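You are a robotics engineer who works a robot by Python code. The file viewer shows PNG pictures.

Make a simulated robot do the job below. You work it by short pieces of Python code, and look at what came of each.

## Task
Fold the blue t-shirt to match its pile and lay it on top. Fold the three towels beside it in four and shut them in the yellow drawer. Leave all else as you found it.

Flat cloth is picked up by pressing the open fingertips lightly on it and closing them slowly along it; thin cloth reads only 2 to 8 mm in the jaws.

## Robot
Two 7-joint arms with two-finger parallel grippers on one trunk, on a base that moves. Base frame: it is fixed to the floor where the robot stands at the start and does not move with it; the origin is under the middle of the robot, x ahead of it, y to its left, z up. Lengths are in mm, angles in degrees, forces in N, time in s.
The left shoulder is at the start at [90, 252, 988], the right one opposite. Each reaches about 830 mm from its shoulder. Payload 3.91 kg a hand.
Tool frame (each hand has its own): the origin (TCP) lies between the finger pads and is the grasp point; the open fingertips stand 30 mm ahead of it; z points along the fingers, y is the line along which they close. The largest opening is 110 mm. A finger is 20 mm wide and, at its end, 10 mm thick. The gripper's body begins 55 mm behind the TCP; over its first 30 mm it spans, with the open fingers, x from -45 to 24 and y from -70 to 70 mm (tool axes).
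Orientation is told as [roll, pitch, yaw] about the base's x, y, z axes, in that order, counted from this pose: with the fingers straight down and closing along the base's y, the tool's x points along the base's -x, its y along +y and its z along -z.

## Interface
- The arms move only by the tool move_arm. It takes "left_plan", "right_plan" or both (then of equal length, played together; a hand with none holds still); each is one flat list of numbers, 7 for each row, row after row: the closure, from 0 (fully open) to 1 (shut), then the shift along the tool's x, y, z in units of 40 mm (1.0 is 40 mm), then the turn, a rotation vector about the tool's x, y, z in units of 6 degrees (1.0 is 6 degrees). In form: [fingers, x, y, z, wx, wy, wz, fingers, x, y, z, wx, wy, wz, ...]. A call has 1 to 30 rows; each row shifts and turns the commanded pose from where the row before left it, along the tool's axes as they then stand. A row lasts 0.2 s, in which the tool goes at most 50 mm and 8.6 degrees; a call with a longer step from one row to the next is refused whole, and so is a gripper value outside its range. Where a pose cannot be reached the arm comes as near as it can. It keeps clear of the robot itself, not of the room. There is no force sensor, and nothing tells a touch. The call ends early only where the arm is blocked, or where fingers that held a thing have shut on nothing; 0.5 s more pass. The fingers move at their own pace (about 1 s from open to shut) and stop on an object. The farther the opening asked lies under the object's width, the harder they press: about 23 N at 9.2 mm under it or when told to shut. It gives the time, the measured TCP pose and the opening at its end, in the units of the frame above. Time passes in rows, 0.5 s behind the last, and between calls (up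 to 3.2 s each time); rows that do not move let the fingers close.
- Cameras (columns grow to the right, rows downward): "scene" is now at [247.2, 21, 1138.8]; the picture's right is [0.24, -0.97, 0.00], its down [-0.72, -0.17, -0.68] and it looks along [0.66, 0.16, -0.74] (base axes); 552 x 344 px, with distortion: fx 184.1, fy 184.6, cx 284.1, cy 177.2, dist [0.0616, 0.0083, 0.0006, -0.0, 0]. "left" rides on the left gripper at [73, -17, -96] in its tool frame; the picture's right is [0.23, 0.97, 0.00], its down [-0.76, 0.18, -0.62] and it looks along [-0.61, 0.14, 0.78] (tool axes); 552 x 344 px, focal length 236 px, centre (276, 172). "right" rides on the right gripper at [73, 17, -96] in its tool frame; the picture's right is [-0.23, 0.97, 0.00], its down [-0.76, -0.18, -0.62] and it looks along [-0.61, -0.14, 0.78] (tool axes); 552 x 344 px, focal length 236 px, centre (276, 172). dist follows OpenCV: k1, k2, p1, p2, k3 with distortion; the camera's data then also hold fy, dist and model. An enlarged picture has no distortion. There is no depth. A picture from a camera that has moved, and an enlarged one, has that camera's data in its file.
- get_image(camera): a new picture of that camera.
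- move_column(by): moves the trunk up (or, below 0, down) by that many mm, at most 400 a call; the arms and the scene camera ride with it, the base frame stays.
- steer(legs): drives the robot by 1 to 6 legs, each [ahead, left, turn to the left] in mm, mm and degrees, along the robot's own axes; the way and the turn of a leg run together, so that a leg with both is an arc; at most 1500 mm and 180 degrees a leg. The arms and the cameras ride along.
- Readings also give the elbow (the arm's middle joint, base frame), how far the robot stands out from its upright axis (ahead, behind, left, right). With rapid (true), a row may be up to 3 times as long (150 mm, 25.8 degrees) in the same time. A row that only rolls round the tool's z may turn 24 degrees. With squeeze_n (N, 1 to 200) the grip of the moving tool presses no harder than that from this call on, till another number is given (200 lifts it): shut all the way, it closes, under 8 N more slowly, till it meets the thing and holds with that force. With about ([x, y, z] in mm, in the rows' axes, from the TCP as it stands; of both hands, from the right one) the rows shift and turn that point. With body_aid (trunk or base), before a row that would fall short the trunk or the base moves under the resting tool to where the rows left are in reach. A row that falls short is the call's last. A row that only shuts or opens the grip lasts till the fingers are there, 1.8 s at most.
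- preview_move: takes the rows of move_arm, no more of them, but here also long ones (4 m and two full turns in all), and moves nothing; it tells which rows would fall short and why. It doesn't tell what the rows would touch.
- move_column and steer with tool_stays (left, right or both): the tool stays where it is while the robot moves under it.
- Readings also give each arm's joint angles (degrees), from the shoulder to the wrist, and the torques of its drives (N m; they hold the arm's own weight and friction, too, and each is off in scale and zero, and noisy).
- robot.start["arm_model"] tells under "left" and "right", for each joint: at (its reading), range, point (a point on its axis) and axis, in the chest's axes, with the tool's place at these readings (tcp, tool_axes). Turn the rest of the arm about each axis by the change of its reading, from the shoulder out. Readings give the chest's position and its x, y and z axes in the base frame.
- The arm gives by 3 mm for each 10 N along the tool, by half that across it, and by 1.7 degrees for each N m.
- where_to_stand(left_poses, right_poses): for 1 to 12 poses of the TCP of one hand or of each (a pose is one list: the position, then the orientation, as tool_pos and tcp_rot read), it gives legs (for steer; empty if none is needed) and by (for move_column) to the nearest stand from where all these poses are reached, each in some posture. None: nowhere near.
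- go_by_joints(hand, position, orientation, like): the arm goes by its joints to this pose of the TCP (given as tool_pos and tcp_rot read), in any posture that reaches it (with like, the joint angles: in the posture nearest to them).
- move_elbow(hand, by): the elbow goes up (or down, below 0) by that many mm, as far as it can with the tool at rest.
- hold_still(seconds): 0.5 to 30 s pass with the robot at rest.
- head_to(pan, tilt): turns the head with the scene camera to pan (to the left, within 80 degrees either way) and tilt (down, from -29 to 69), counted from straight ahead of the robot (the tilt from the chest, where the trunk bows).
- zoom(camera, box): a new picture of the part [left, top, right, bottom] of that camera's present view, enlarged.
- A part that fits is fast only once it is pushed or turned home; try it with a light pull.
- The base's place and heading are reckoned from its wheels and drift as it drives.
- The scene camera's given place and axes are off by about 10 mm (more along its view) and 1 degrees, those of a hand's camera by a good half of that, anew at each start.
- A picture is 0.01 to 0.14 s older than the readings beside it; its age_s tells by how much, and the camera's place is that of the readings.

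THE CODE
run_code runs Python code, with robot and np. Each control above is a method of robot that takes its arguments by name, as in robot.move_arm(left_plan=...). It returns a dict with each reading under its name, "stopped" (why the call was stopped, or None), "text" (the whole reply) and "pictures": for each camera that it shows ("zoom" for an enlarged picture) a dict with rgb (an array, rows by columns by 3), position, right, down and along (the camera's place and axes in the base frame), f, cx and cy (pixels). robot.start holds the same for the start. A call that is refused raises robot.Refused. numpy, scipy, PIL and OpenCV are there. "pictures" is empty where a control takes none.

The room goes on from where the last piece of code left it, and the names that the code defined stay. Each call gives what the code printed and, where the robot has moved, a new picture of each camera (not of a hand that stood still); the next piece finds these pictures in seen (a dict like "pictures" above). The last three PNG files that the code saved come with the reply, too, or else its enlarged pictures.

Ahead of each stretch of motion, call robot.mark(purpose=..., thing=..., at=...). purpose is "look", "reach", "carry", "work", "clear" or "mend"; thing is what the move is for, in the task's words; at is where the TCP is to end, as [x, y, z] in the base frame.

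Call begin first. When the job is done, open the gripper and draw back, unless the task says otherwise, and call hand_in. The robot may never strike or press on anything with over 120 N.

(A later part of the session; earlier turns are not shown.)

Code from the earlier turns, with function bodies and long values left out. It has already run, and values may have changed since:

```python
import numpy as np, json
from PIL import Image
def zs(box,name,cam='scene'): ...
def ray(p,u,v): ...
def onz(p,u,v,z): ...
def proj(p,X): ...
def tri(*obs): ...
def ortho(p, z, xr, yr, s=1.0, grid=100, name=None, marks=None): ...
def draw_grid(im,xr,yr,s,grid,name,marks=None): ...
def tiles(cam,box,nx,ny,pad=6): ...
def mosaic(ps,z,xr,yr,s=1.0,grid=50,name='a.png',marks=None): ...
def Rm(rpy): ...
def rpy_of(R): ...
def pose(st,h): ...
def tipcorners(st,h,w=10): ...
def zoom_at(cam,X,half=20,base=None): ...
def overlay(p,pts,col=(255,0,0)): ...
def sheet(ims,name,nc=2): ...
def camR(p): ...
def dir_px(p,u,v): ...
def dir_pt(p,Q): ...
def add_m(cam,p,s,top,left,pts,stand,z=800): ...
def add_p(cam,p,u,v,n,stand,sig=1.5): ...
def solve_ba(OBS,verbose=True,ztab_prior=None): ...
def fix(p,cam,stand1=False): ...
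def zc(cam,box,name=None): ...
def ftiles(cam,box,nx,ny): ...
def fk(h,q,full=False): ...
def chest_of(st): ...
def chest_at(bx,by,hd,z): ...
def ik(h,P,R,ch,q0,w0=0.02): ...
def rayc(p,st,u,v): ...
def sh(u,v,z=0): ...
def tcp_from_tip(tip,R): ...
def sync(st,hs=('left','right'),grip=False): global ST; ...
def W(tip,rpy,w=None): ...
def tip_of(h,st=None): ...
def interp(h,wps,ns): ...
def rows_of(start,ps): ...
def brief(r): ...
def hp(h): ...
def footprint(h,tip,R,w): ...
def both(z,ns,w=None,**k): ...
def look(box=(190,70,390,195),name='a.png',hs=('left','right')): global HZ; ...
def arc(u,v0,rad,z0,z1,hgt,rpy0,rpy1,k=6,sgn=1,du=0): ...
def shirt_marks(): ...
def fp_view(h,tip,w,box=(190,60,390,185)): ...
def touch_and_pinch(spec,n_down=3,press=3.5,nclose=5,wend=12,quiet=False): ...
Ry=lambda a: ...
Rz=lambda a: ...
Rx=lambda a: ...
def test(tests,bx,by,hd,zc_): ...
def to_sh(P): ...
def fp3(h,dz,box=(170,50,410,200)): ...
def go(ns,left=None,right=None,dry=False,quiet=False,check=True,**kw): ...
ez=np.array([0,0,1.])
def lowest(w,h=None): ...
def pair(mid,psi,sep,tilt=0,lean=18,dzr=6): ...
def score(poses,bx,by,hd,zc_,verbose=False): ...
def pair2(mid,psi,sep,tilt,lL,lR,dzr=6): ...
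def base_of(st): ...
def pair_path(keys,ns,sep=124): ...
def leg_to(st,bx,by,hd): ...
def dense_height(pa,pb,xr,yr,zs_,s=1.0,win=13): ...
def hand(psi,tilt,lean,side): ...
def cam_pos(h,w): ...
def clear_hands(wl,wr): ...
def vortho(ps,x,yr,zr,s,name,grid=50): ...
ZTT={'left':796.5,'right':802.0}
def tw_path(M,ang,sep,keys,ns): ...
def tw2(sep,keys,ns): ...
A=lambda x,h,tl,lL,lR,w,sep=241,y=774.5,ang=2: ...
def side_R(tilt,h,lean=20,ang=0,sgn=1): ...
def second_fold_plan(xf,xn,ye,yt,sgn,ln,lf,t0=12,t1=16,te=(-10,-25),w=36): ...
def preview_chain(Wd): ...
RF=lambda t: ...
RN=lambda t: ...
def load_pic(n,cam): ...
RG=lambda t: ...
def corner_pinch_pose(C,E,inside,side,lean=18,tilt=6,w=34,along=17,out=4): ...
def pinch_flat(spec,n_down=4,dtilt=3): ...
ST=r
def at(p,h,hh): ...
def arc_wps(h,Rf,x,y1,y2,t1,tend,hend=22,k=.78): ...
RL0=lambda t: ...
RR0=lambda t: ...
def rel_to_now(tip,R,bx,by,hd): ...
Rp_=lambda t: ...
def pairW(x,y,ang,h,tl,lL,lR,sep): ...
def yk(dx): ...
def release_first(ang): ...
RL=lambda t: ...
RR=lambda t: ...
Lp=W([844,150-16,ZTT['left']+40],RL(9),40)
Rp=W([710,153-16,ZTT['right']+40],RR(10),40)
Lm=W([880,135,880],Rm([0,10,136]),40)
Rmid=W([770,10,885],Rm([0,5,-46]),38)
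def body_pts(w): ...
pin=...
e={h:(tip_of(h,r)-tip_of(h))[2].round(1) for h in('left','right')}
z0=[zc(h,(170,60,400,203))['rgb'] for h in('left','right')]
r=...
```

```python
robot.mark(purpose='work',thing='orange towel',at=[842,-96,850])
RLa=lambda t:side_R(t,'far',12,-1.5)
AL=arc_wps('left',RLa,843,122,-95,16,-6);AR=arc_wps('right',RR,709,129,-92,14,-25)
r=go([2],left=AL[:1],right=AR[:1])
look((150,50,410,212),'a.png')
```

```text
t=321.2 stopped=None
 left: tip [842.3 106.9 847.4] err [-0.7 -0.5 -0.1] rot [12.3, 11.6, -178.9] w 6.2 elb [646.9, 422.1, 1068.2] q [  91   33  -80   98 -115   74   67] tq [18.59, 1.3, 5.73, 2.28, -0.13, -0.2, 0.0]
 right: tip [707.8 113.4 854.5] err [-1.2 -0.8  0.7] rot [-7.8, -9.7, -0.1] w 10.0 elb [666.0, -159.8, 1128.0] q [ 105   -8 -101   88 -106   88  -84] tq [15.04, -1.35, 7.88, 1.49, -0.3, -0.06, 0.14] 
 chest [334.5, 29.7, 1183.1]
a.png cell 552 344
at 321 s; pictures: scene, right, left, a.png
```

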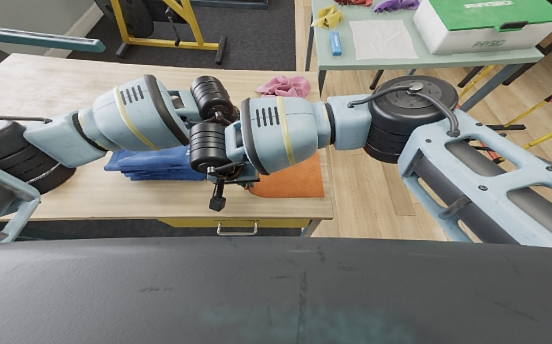

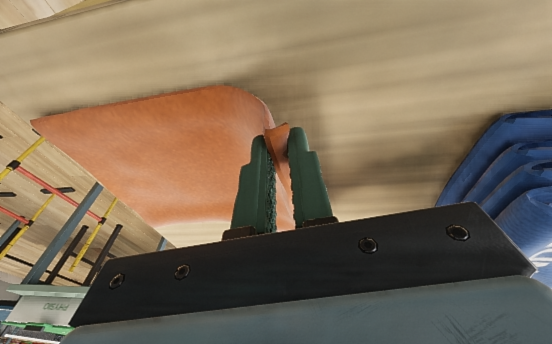

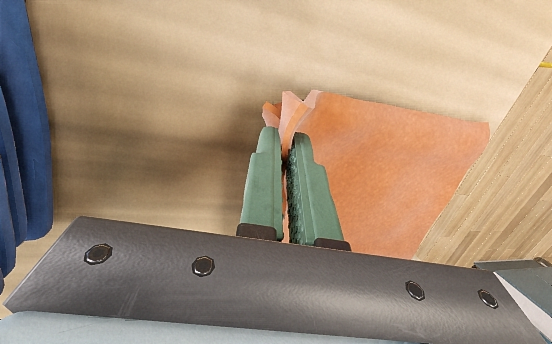

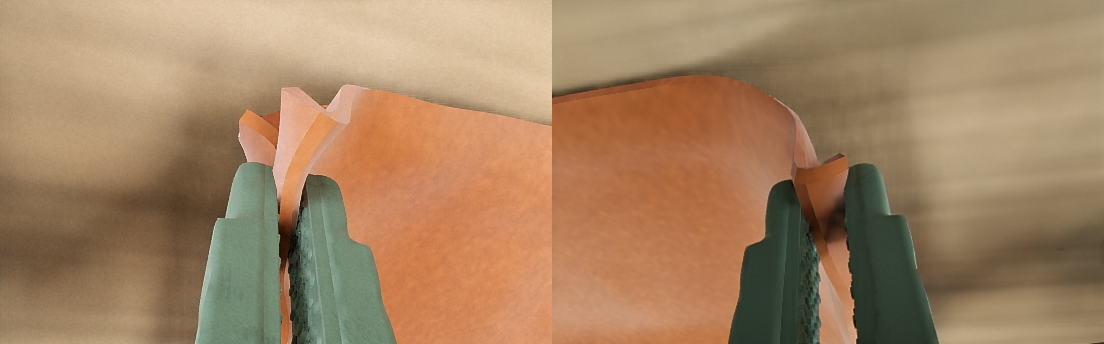

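```python
z1=zc('left',(240,80,350,149));z2=zc('right',(230,170,350,245))
sheet([z1['rgb'],z2['rgb']],'a.png')
T=ftiles('scene',(270,140,350,205),1,1)
mosaic(T,806,(640,900),(-160,60),2.0,50,'b.png')
```

```text
a.png cell 552 344
at 321 s; pictures: a.png, b.png
```

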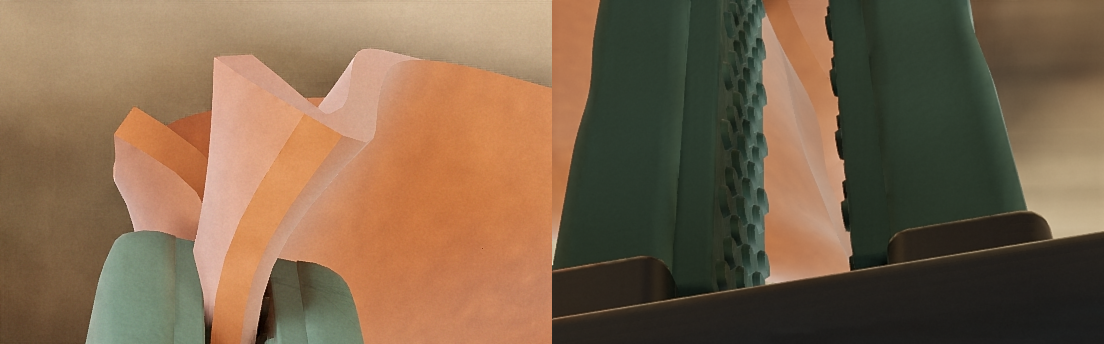

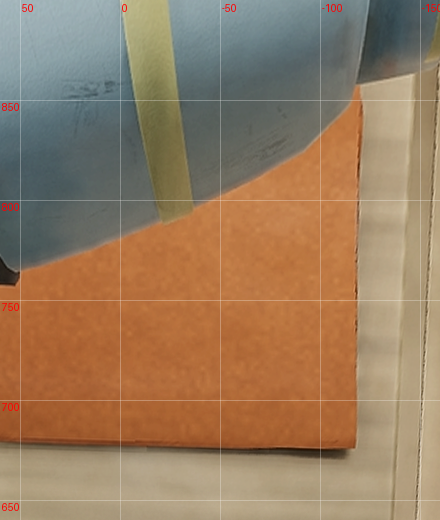

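```python
AL=arc_wps('left',RLa,842,122,-90,16,-6);AR=arc_wps('right',RR,707,129,-88,14,-25)
r=go([2]*5,left=AL[1:],right=AR[1:])
look((130,30,430,217),'a.png')
```

```text
t=323.8 stopped=None
 left: tip [839.9 -91.5 821.3] err [-2.1 -1.5  2.8] rot [-6.0, 11.9, 177.3] w 6.0 elb [662.9, 162.9, 1082.0] q [  96  -13  -91   53 -119   84   69] tq [19.53, -1.17, 3.37, 0.37, -0.75, -0.32, 0.08]
 right: tip [706.6 -89.6 826.4] err [-0.4 -1.6  2.4] rot [25.3, -9.6, -6.0] w 9.8 elb [560.0, -461.8, 1093.0] q [  94   48  -98  123 -119   52  -99] tq [10.35, 0.17, 5.68, 4.14, 0.53, -0.2, 0.24] 
 chest [333.9, 29.9, 1183.7]
a.png cell 552 344
at 324 s; pictures: scene, right, left, a.png
```

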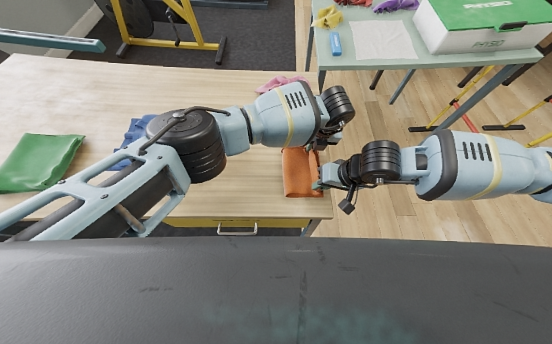

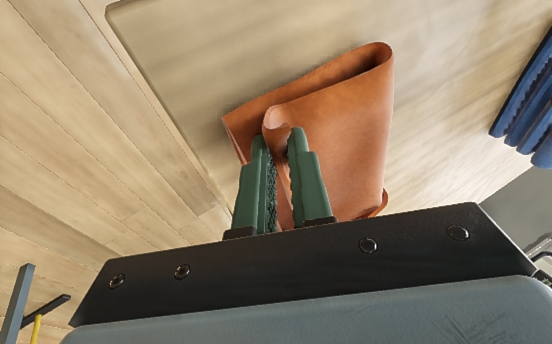

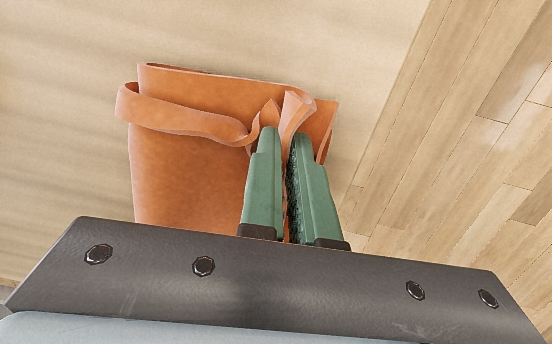

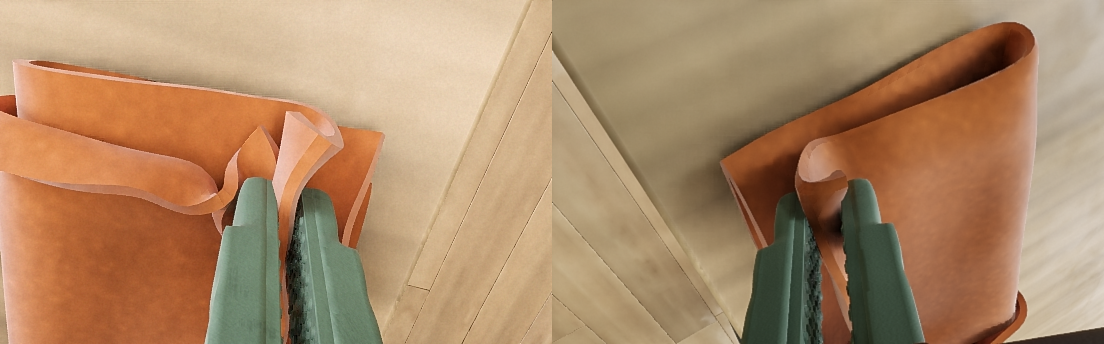

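```python
def side_pair(xf,xn,y,h,tf,tn,lf=12,ln=10,ang=-2):
    return W([xf,y,ZTT['left']+h],side_R(tf,'far',lf,ang)),W([xn,y+2,ZTT['right']+h],side_R(tn,'near',ln,ang))
for dx in (0,-20,-40):
    ks=[(-80,130,0,-12),(-110,278,6,0),(-110,250,6,0),(-60,232,6,4),(-10,175,8,8),(50,115,12,12),(0,110,2,-4),(-50,75,-3,-18),(-75,22,-6,-25)]
    ws=[side_pair(842+dx*min(1,(i+1)/2),707+dx*min(1,(i+1)/2),*k) for i,k in enumerate(ks)]
    print(dx,preview_chain({'left':[w[0] for w in ws],'right':[w[1] for w in ws]})[:300])
```

```text
0 every row is in reach
-20 every row is in reach
-40 every row is in reach
at 324 s; pictures: scene
```

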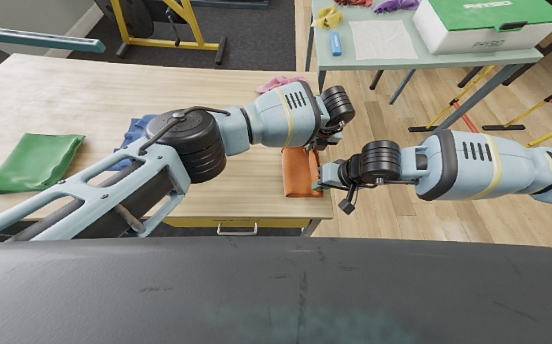

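```python
robot.mark(purpose='mend',thing='orange towel',at=[812,-110,1105])
w1=side_pair(841,706,-82,130,0,-12);w2=side_pair(835,700,-100,235,4,-3);w3=side_pair(812,677,-110,280,6,0)
r=go([4,3,3],left=[w1[0],w2[0],w3[0]],right=[w1[1],w2[1],w3[1]])
z1=zc('left',(130,0,430,187));z2=zc('right',(130,0,430,187))
sheet([z1['rgb'],z2['rgb']],'a.png')
```

```text
t=326.4 stopped=None
 left: tip [ 811.5 -110.8 1076.6] err [-0.5 -0.8  0.1] rot [5.7, 11.9, 179.3] w 6.0 elb [686.9, 196.0, 1199.9] q [ 116   -7  -72   70 -104   99   76] tq [20.72, 1.36, 4.88, 0.48, -0.21, -0.14, 0.06]
 right: tip [ 676.  -108.3 1082.3] err [-1.  -0.3  0.3] rot [0.0, -10.0, -1.9] w 8.5 elb [603.9, -411.0, 1259.1] q [129  37 -83 127 -79  96 -90] tq [13.1, -1.23, 7.1, -2.87, -0.01, 0.07, 0.06] 
 chest [334.8, 29.5, 1182.3]
a.png cell 552 344
at 328 s; pictures: scene, right, left, a.png
```

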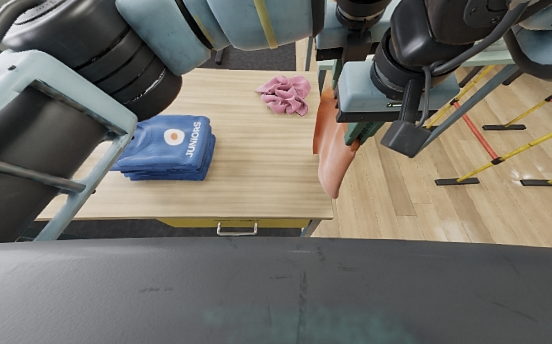

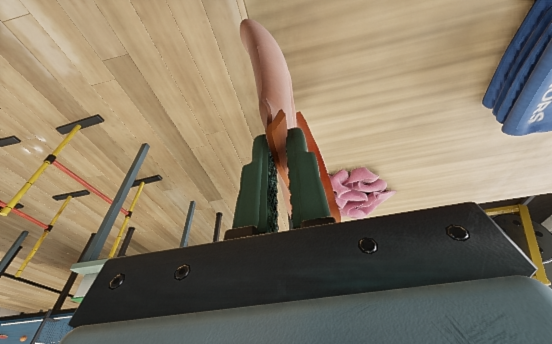

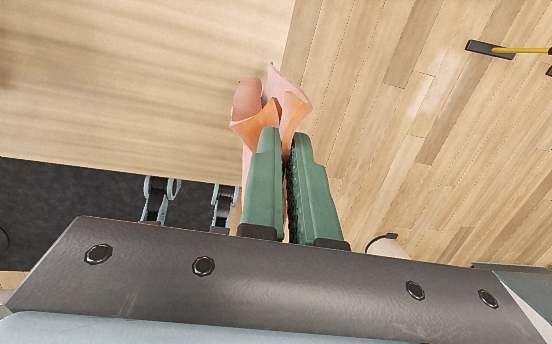

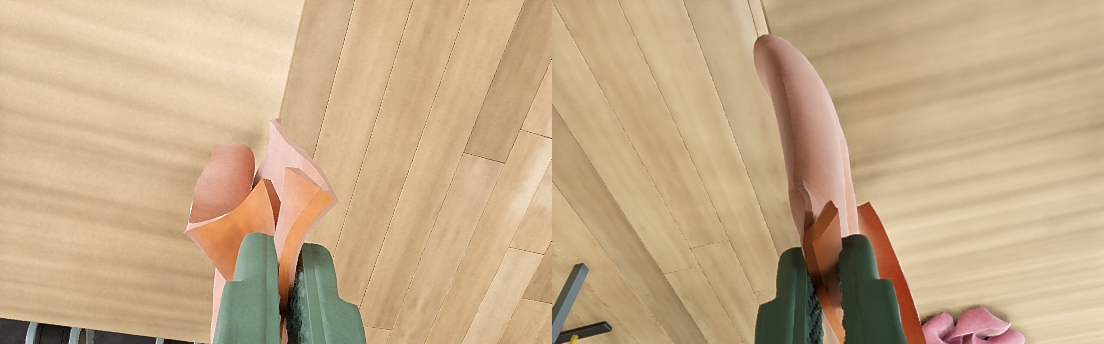

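```python
z1=zc('left',(205,45,335,170));z2=zc('scene',(290,75,400,205));z3=zc('right',(230,90,380,230))
sheet([z1['rgb'],z2['rgb'],z3['rgb']],'a.png',3)
LEGS=hp('left')
```

```text
a.png cell 552 347
at 329 s; pictures: a.png
```

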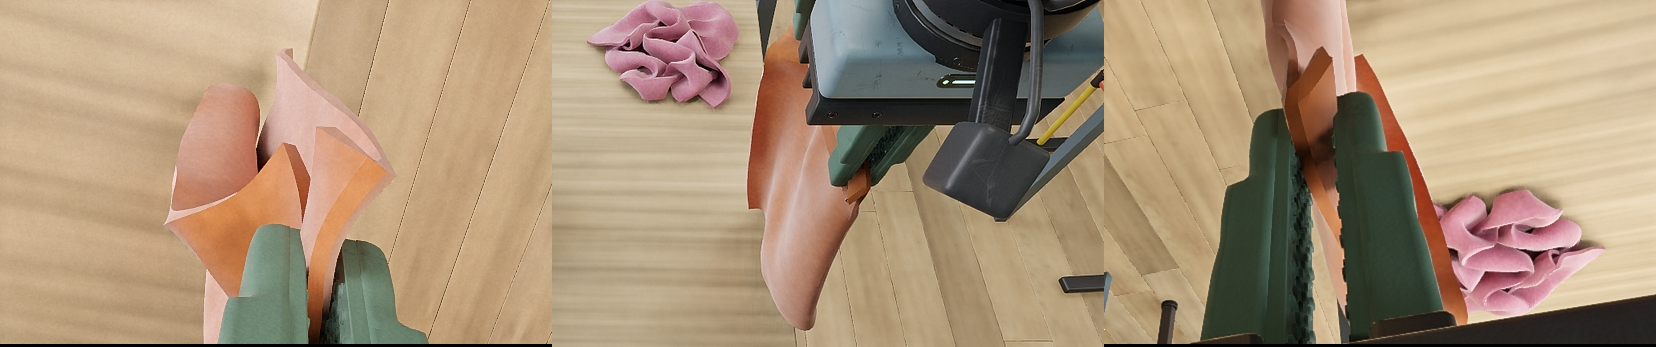

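```python
ks=[(858,-102,262,6,0),(842,-86,236,6,2),(813,-50,214,6,5),(811,0,170,8,8),(811,52,114,10,10)]
ws=[side_pair(k[0],k[0]-135,*k[1:]) for k in ks]
r=go([3,2,3,3,3],left=[w[0] for w in ws],right=[w[1] for w in ws])
z1=zc('left',(180,20,480,207));z2=zc('right',(60,20,360,207))
sheet([z1['rgb'],z2['rgb']],'a.png')
```

```text
t=333.1 stopped=None
 left: tip [809.9  51.9 910.2] err [-1.1 -0.1 -0.3] rot [10.2, 11.6, -179.7] w 6.0 elb [670.9, 381.9, 1087.9] q [  95   25  -78  103 -113   85   76] tq [19.46, -0.49, 5.56, 1.35, -0.23, -0.21, 0.03]
 right: tip [674.8  55.  916.1] err [-1.2  1.   0.1] rot [-9.9, -9.7, -0.4] w 8.2 elb [675.2, -207.9, 1188.0] q [ 116    0 -100  105  -97   91  -76] tq [13.7, -0.44, 7.57, 0.14, -0.03, 0.18, 0.07] 
 chest [334.5, 29.4, 1183.1]
a.png cell 552 344
at 333 s; pictures: scene, right, left, a.png
```

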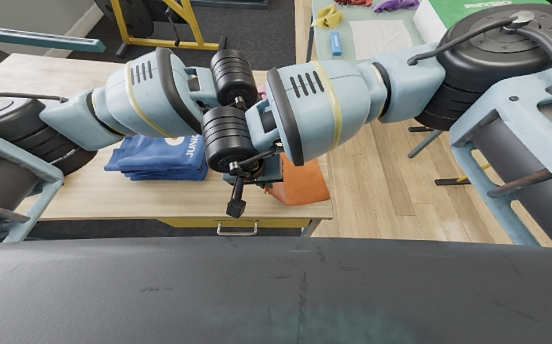

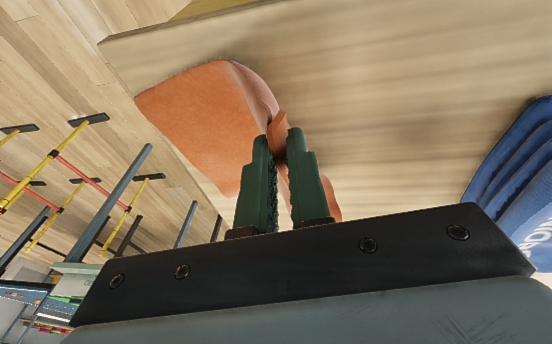

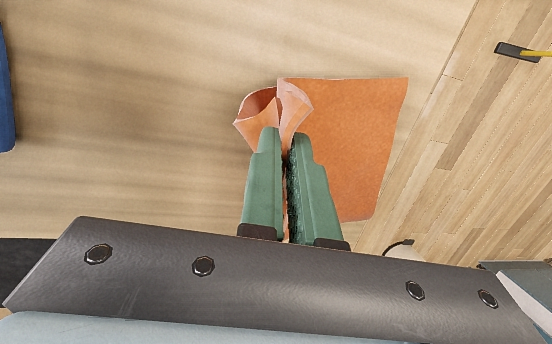

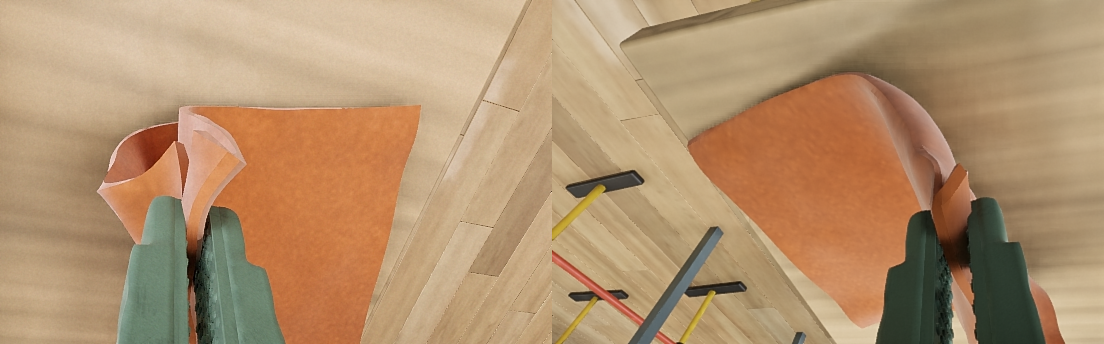

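```python
TL=ftiles('left',(210,40,440,235),2,2)
mosaic(TL,806,(600,930),(-170,120),2.2,50,'a.png')
T=ftiles('scene',(250,140,350,220),1,1)
mosaic(T,806,(600,930),(-170,120),2.2,50,'b.png')
z1=zc('left',(220,60,330,140));Image.fromarray(z1['rgb']).save('c.png')
```

```text
at 333 s; pictures: a.png, b.png, c.png
```

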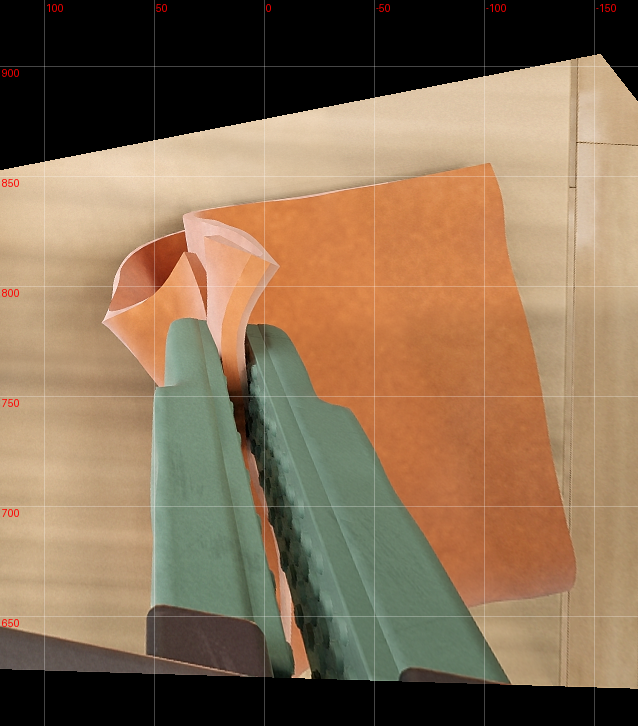

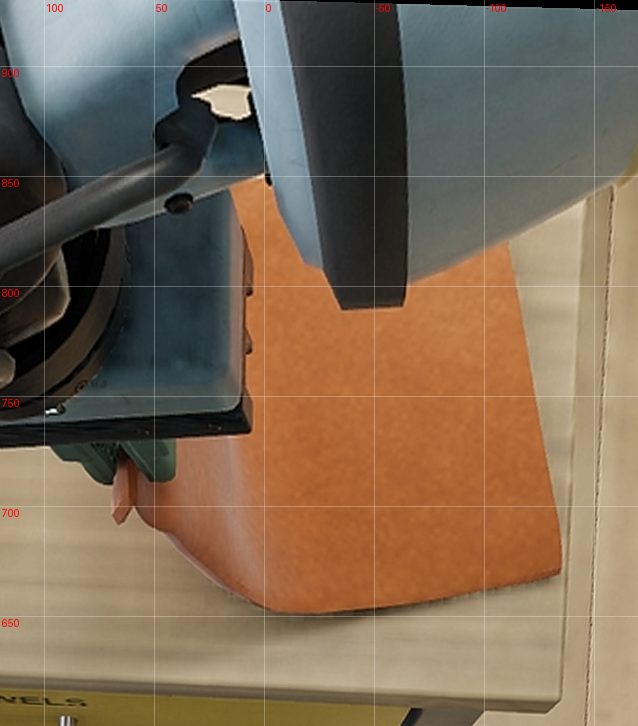

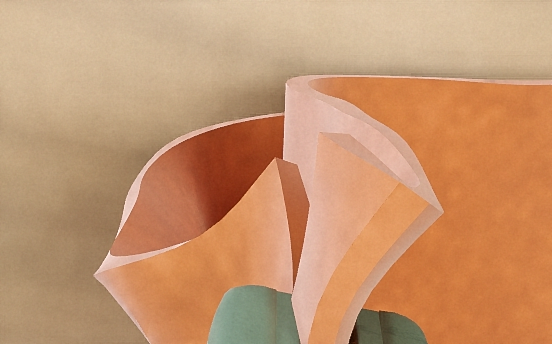

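```python
def sp(cx,cy,ang,h,tf,tn,sep=135,lf=12,ln=10):
    e=Rz(ang)@[1,0,0];c=np.array([cx,cy,0.])
    return W(c+e*sep/2+ez*(h+ZTT['left']),side_R(tf,'far',lf,ang)),W(c-e*sep/2+ez*(h+ZTT['right'])+[0,2,0],side_R(tn,'near',ln,ang))
robot.mark(purpose='work',thing='orange towel',at=[827,-85,850])
ks=[(744,5,4,112,4,0),(752,-45,8,88,-1,-14),(758,-80,9.5,52,-5,-22),(760.5,-91,9.7,22,-6,-25)]
ws=[sp(*k) for k in ks]
r=go([3,3,2,2],left=[w[0] for w in ws],right=[w[1] for w in ws])
look((100,30,400,217),'a.png')
```

```text
t=335.7 stopped=None
 left: tip [825.4 -81.4 819.9] err [-1.6 -1.7  1.4] rot [-6.1, 11.7, -171.6] w 6.0 elb [663.0, 170.2, 1073.9] q [  94  -12  -89   57 -121   88   82] tq [19.29, -1.35, 3.46, 0.71, -0.68, -0.17, 0.09]
 right: tip [ 693.4 -100.5  825.7] err [-0.5 -0.1  1.7] rot [25.4, -9.5, 5.5] w 7.8 elb [556.8, -470.1, 1112.9] q [  99   50 -104  122 -109   48 -116] tq [10.43, 1.46, 5.68, 3.54, 0.43, -0.13, 0.13] 
 chest [334.1, 29.5, 1183.1]
a.png cell 552 344
at 336 s; pictures: scene, right, left, a.png
```

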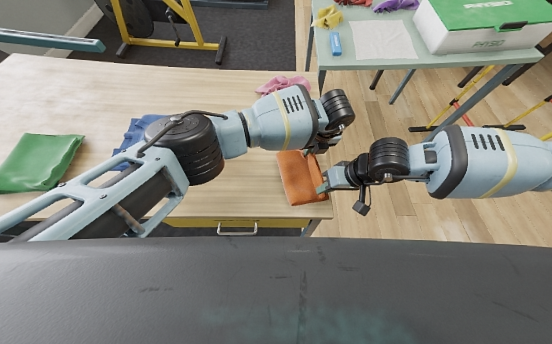

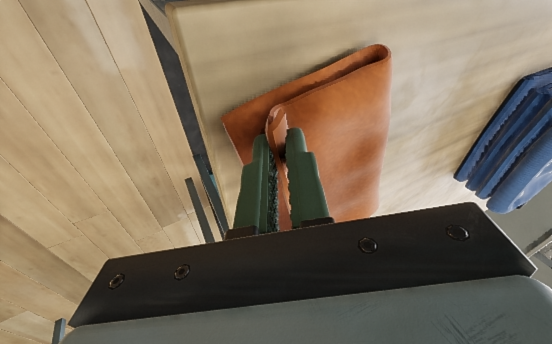

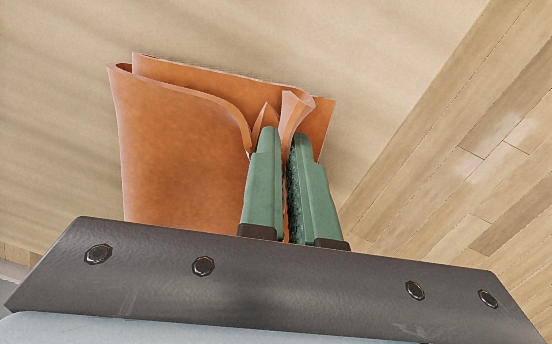

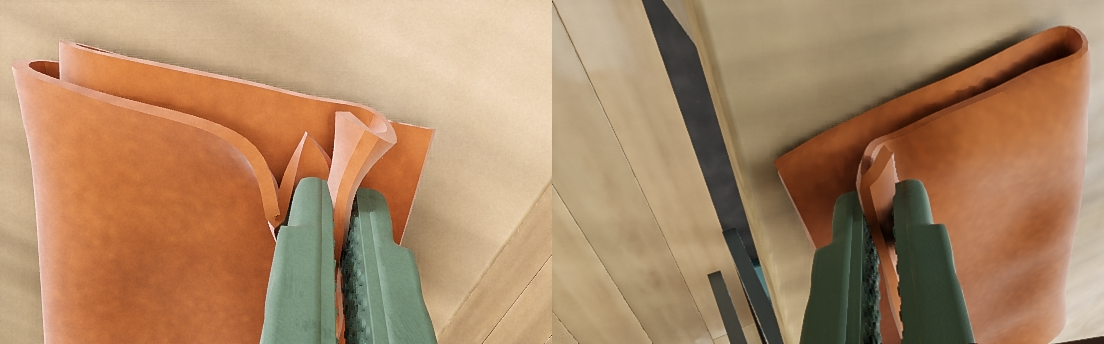

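```python
robot.mark(purpose='clear',thing='orange towel',at=[834,-120,915])
n=Rz(9.7)@[0,-1,0];c0=np.array([760.5,-91,0])
ks=[(*(c0+n*10)[:2],9.7,26,-2,-15),(*(c0+n*42)[:2],9.7,22,10,0),(*(c0+n*40)[:2],9.7,90,10,0)]
ws=[sp(*k) for k in ks]
def wopen(w,o): return (w[0],w[1],1-o/110)
r=go([3,4,3],left=[wopen(w[0],o) for w,o in zip(ws,(28,32,36))],right=[wopen(w[1],o) for w,o in zip(ws,(28,32,36))])
look((60,0,420,225),'a.png')
```

```text
t=338.3 stopped=None
 left: tip [ 834.2 -119.6  886.5] err [ 0.4 -0.6  0. ] rot [10.2, 11.9, -167.9] w 36.2 elb [678.0, 200.0, 1089.1] q [  97   -6  -81   68 -120   83   87] tq [20.13, -3.38, 4.67, 1.91, -0.12, -0.14, 0.0]
 right: tip [ 699.  -139.4  892.2] err [-1.7  0.4  0.2] rot [0.2, -10.0, 9.5] w 35.5 elb [594.1, -442.1, 1168.1] q [ 113   43 -103  128 -108   77 -105] tq [13.3, -0.79, 6.98, -0.32, -0.31, -0.27, 0.06] 
 chest [335.2, 29.8, 1181.8]
a.png cell 552 344
at 338 s; pictures: scene, right, left, a.png
```

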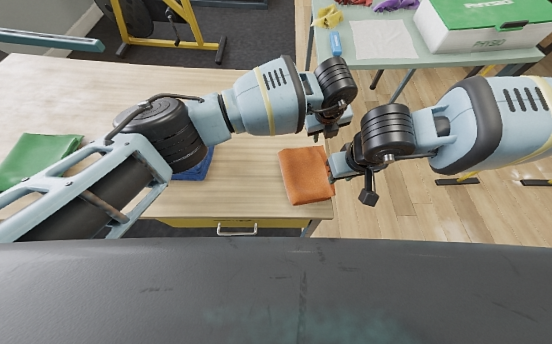

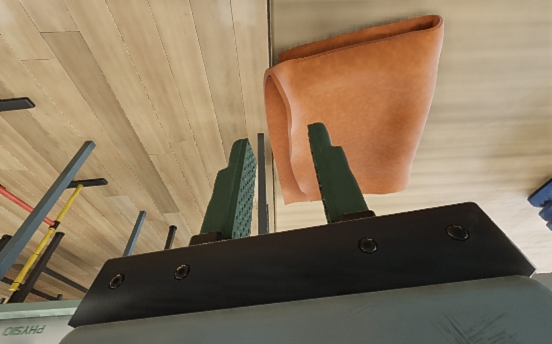

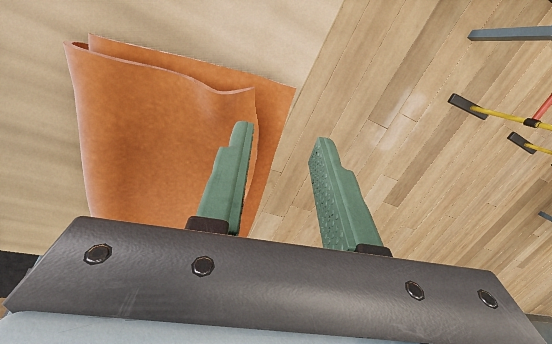

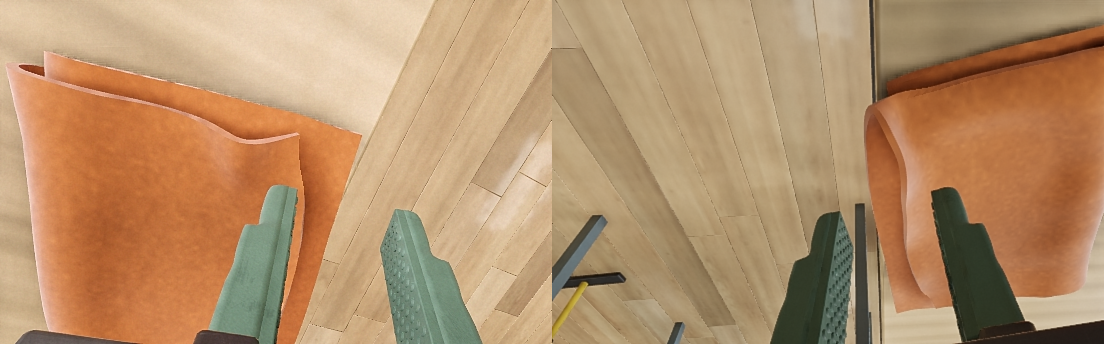

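```python
import os,glob
fs=sorted(glob.glob('pics/*'),key=os.path.getmtime);print(len(fs),fs[-12:]);print(os.listdir('.')[:40])
Image.fromarray(LEGS['rgb'][160:240,120:260]).resize((980,560),Image.LANCZOS).save('a.png')
print(LEGS['position'])
for uv in((165,190),(222,192),(155,215),(225,215),(150,177),(230,183)): print(uv,[onz(LEGS,*uv,z).round() for z in(0,100,400)])
```

```text
1590 ['pics/294_zoom.png', 'pics/082_scene.json', 'pics/723_zoom.png', 'pics/488_right.png', 'pics/212_right.png', 'pics/031_zoom.png', 'pics/604_right.png', 'pics/084_left.png', 'pics/501_left.png', 'pics/439_right.json', 'pics/564_zoom.json', 'pics/123_zoom.png']
['now.json', '.link', '.new', 'a.png', '.mark', 'c.png', '.shown', 'printed.txt', 'pics', 'b.png']
[ 860.58  -78.49 1204.12]
(165, 190) [array([ 25., 246.,   0.]), array([ 95., 219., 100.]), array([303., 138., 400.])]
(222, 192) [array([ 41., -74.,   0.]), array([109., -74., 100.]), array([313., -75., 400.])]
(155, 215) [array([-163.,  308.,    0.]), array([-78., 276., 100.]), array([177., 180., 400.])]
(225, 215) [array([-133., -106.,    0.]), array([ -51., -104.,  100.]), array([197., -97., 400.])]
(150, 177) [array([105., 321.,   0.]), array([167., 287., 100.]), array([356., 188., 400.])]
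(230, 183) [array([ 109., -115.,    0.]), array([ 171., -112.,  100.]), array([ 359., -103.,  400.])]
at 338 s; pictures: a.png
```

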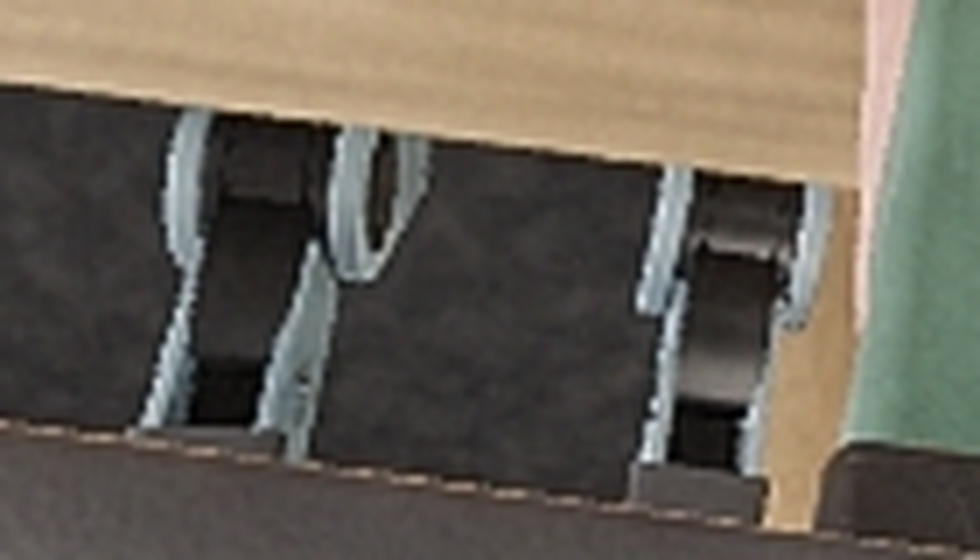

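```python
cands=[]
for f in sorted(glob.glob('pics/*_right.json'))[-40:]:
    j=json.load(open(f));p=np.array(j['position'])
    if p[0]<700 and p[2]>1050 and p[1]<100: cands.append(f);print(f,p.round())
```

```text
pics/726_right.json [ 668.  -86. 1115.]
pics/730_right.json [ 668.  -86. 1115.]
pics/794_right.json [ 584.  -88. 1194.]
at 338 s; pictures: none, as the robot has not moved
```

```python
ls=[f for f in sorted(glob.glob('pics/72*_left.json'))];print(ls)
pr_=load_pic('726','right');pl_=load_pic(ls[-2].split('/')[1][:3] if len(ls)>1 else ls[0].split('/')[1][:3],'left');print(pl_['position'])
A=Image.fromarray(pr_['rgb'][30:160,170:290]).resize((600,650),Image.LANCZOS);Bm=Image.fromarray(pl_['rgb'][15:145,280:400]).resize((600,650),Image.LANCZOS)
sheet([A,Bm],'a.png')
```

```text
['pics/726_left.json', 'pics/729_left.json']
[ 682.85  108.05 1101.9 ]
a.png cell 600 650
at 338 s; pictures: a.png
```

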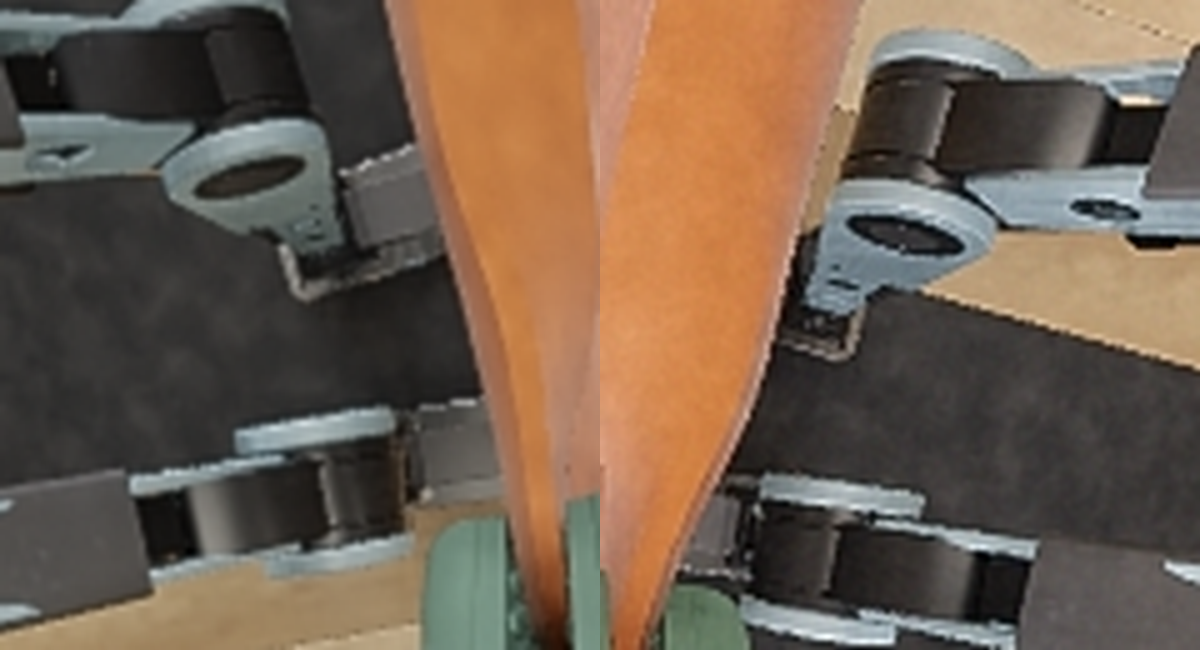

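```python
print([onz(pr_,*uv,10).round() for uv in((230,89),(258,80),(258,110),(262,128))])
B=(478,150,-13)
a=rel_to_now([1065,125,965],hand(167,0,20,-1),*B);b=rel_to_now([1010,-110,965],hand(167,0,20,1),*B)
print(a[0],b[0])
robot.mark(purpose='reach',thing='pink towel',at=[1065,135,993])
kw=dict(left=[W([860,20,940],Rm([5,14,140]),34),W(*a,34)],right=[W([770,-140,945],Rm([0,5,-42]),34),W(*b,34)])
P=go([7,7],dry=True,**kw)
for i in (1,3,6,8,10,13): print(i,clear_hands(P['left'][i],P['right'][i]),np.linalg.norm(P['left'][i][0]-P['right'][i][0]).round())
print(leg_to(ST,*B))
```

```text
[array([215., 107.,  10.]), array([360., 105.,  10.]), array([322., -22.,  10.]), array([ 317., -108.,   10.])]
[881.03 114.29 965.  ] [ 869.77 -126.8   965.  ]
left max step 25.5 7.4
right max step 15.5 7.7
every row is in reach
1 [('left cam to other body', 136, 'to wrist axis', 209), ('right cam to other body', 129, 'to wrist axis', 190), ('cam-cam', 266)] 140.0
3 [('left cam to other body', 127, 'to wrist axis', 210), ('right cam to other body', 99, 'to wrist axis', 181), ('cam-cam', 246)] 156.0
6 [('left cam to other body', 138, 'to wrist axis', 209), ('right cam to other body', 103, 'to wrist axis', 173), ('cam-cam', 201)] 188.0
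8 [('left cam to other body', 148, 'to wrist axis', 221), ('right cam to other body', 117, 'to wrist axis', 188), ('cam-cam', 181)] 213.0
10 [('left cam to other body', 175, 'to wrist axis', 233), ('right cam to other body', 161, 'to wrist axis', 211), ('cam-cam', 171)] 234.0
13 [('left cam to other body', 229, 'to wrist axis', 252), ('right cam to other body', 229, 'to wrist axis', 252), ('cam-cam', 190)] 262.0
[161.36755369351204, 141.31679043311166, -10.5]
at 338 s; pictures: scene
```

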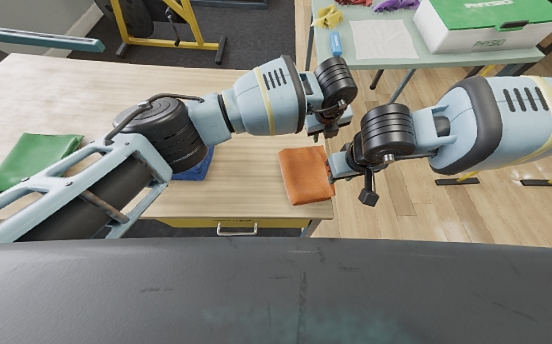

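```python
r=go([7,7],quiet=True,**kw)
r=robot.steer(legs=[leg_to(ST,*B)]);sync(r);print(r['stopped'],r['robot x, y, heading']);brief(r)
T=ftiles('scene',(170,60,400,250),3,3)
mosaic(T,806,(600,1330),(-220,300),1.3,50,'a.png')
```

```text
None [471.4, 146.7, -13.0]
t=343.8 stopped=None
 left: tip [1062.   121.6  965. ] err [0. 0. 0.] rot [0.2, 20.1, 77.3] w 33.2 elb [908.0, 446.7, 1124.1] q [101  30 -72  80 -89  85 -41] tq [21.34, 0.37, 5.3, 1.43, 0.22, -0.18, 0.03]
 right: tip [1006.7 -112.2  964.8] err [0. 0. 0.] rot [0.0, 20.2, -102.9] w 35.5 elb [719.0, -336.1, 1174.0] q [112  34 -90  82 -76  75 -44] tq [18.56, -0.74, 8.42, -0.13, 0.12, -0.37, 0.11] 
 chest [510.2, 137.8, 1183.3]
at 344 s; pictures: scene, right, left, a.png
```

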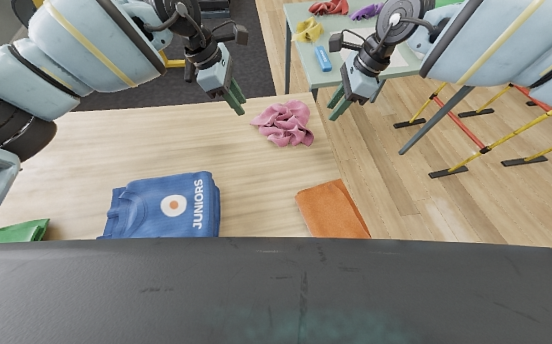

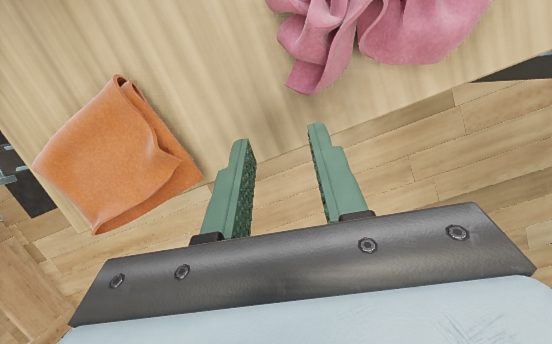

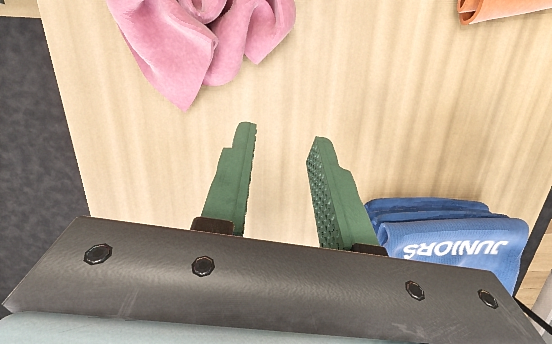

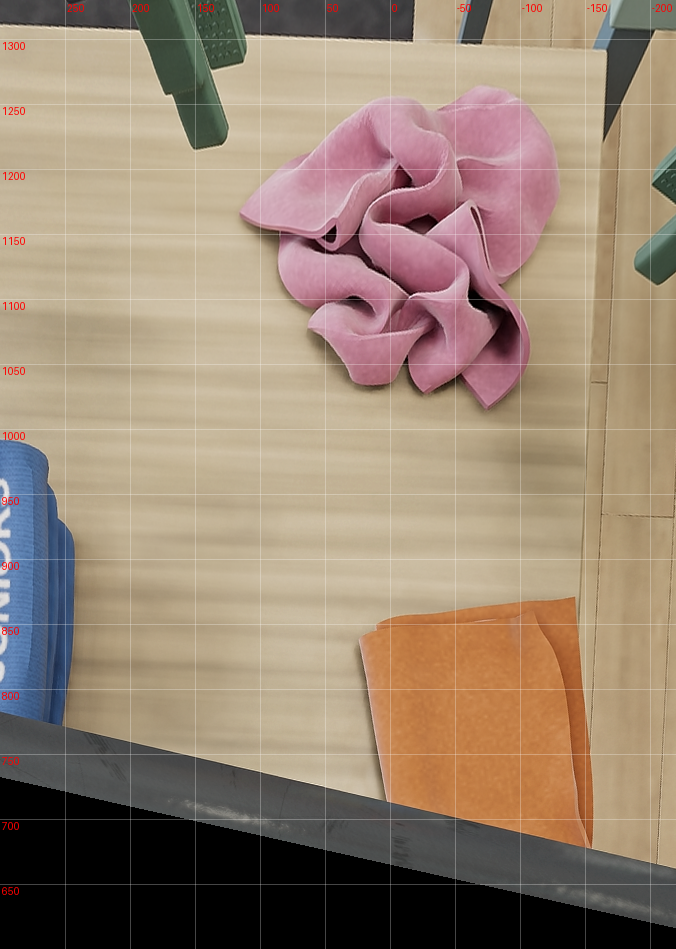

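```python
T=ftiles('scene',(244,92,324,154),2,2)
mosaic(T,815,(990,1290),(-150,140),3.6,50,'a.png')
ZL=zc('left',(140,0,320,115));ZR=zc('right',(260,0,420,100));ZS=zc('scene',(244,98,324,152))
Image.fromarray(ZL['rgb']).resize((1104,688),Image.LANCZOS).save('b.png');Image.fromarray(ZR['rgb']).resize((1104,688),Image.LANCZOS).save('c.png')
```

```text
at 344 s; pictures: a.png, b.png, c.png
```

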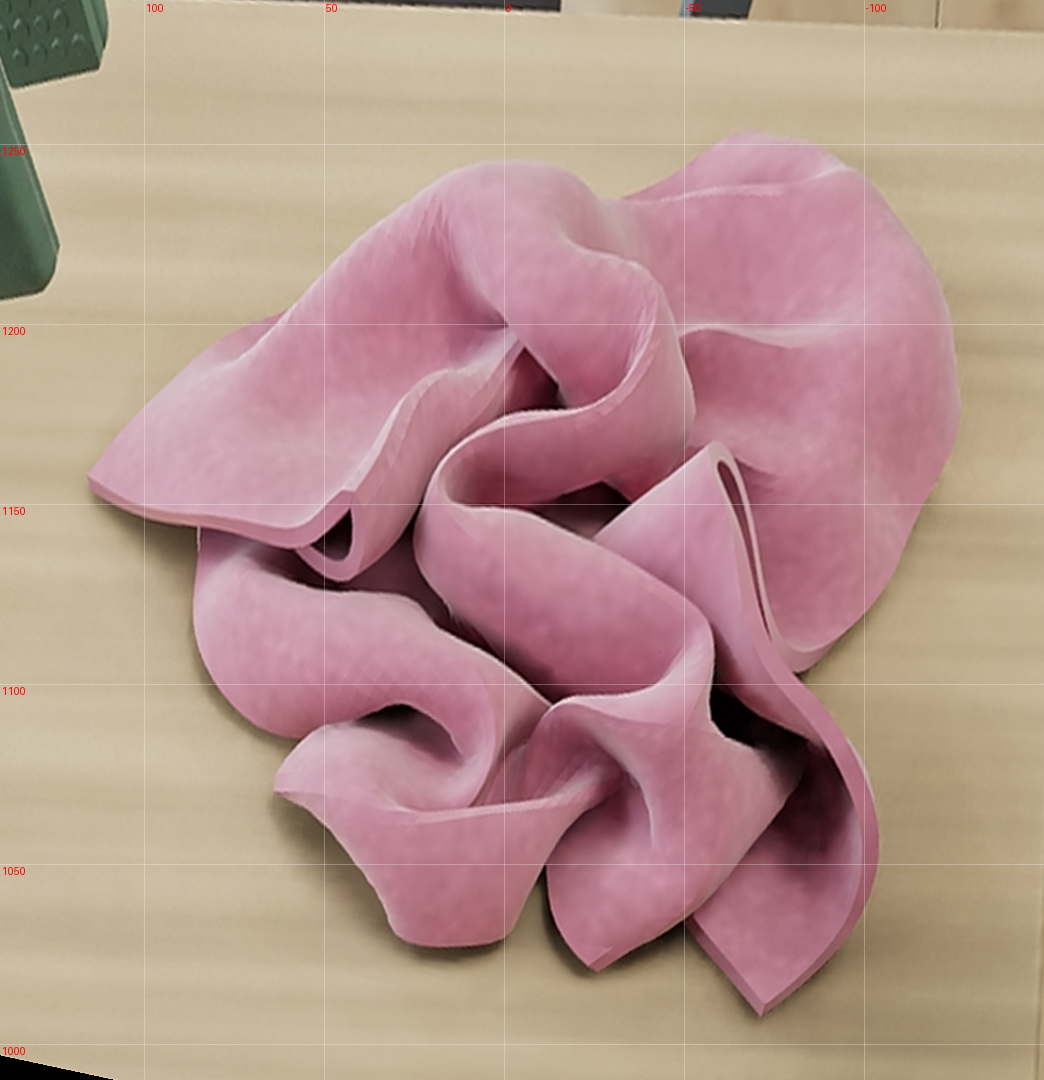

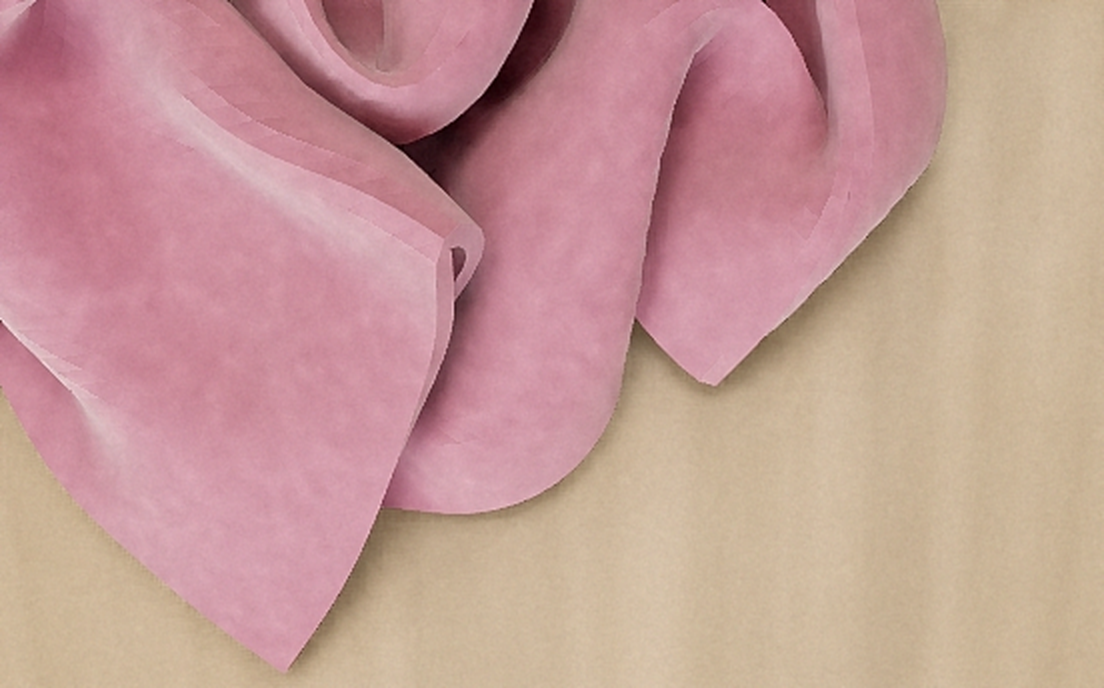

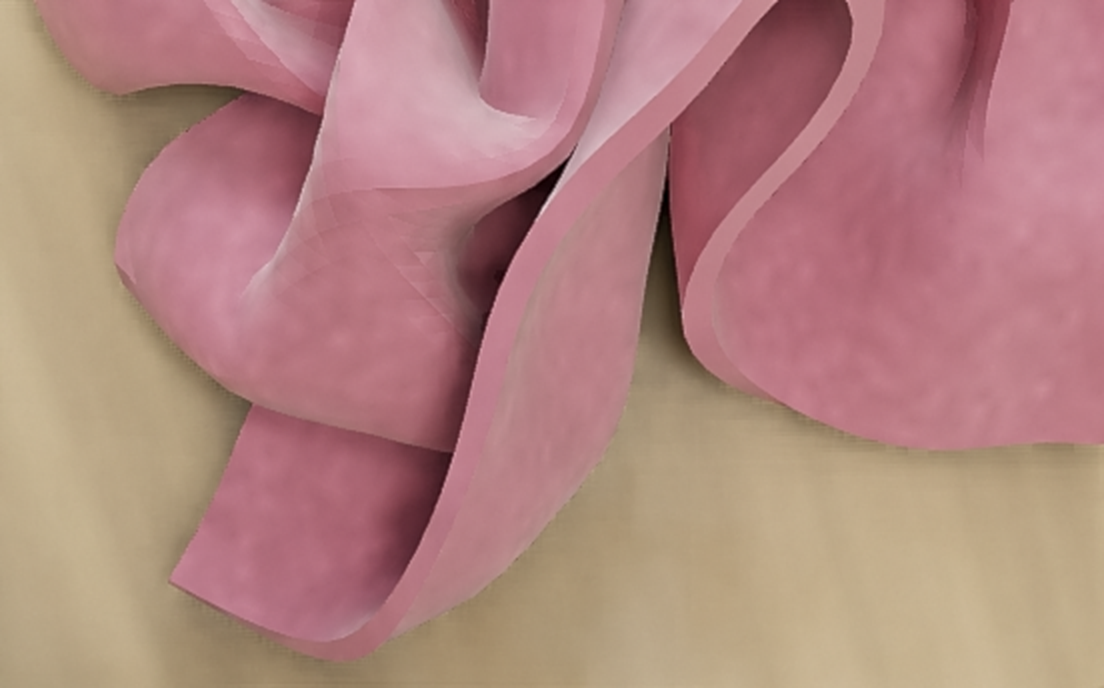

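```python
def mz(u,v): # mosaic px -> point on z=815 -> scene pixel
    X=[1290-v/3.6,140-u/3.6,815];return (ZS,*proj(ZS,X)[0])
print('B',tri((ZL,357,192),mz(276,790)))
print('B edge',tri((ZL,465,85),mz(398,935)))
print('B ridge',tri((ZL,420,110),mz(400,818)))
print('C',tri((ZR,85,290),mz(762,1012)))
print('C edge',tri((ZR,127,203),mz(693,918)))
print('E',tri((ZR,58,132),mz(597,968)))
print('C wall',tri((ZR,178,328),mz(868,880)),tri((ZR,262,120),mz(825,730)))
print('A',tri((ZL,143,334),mz(90,480)))
```

```text
B (array([1074.7,   65.3,  809.9]), [2.4, 2.4])
B edge (array([1034.2,   30.6,  809.3]), [2.0, 2.0])
B ridge (array([1052.2,   37.1,  826.8]), [6.3, 6.3])
C (array([1017.9,  -74.1,  803.6]), [1.7, 1.7])
C edge (array([1042.7,  -54.6,  805.7]), [1.0, 1.0])
E (array([1030. ,  -26.2,  805.4]), [2.6, 2.6])
C wall (array([1042. ,  -98.5,  819.9]), [0.7, 0.7]) (array([1074.4,  -67.6,  843.9]), [15.5, 15.5])
A (array([1159.5,  116.3,  812.5]), [1.3, 1.3])
at 344 s; pictures: none, as the robot has not moved
```

```python
pl=corner_pinch_pose([1075,65,0],[1034,30.6,0],[1100,0,0],0,lean=16,tilt=2,w=28,along=16,out=4)
pr=corner_pinch_pose([1018,-74,0],[1042.7,-54.6,0],[1060,-100,0],0,lean=18,tilt=2,w=28,along=15,out=3)
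print(pl[0],pl[3:],pr[0],pr[3:])
wl=W(pl[0]+ez*(ZTT['left']+55)-pl[1][:,2]*[1,1,0]*30,pl[1],28);wr=W(pr[0]+ez*(ZTT['right']+55)-pr[1][:,2]*[1,1,0]*30,pr[1],28)
P=go([7],left=[wl],right=[wr],dry=True);print(clear_hands(wl,wr))
print(preview_chain({'left':[wl,W(pl[0]+ez*797,pl[1])],'right':[wr,W(pr[0]+ez*802,pr[1])]}))
```

```text
[1069.17   47.06    0.  ] (np.float64(129.99747011470862), -1) [1036.59  -73.39    0.  ] (np.float64(128.14698056109893), 1)
left max step 19.3 5.3
right max step 16.6 5.6
every row is in reach
[('left cam to other body', 97, 'to wrist axis', 134), ('right cam to other body', 104, 'to wrist axis', 155), ('cam-cam', 90)]
every row is in reach
at 344 s; pictures: scene
```

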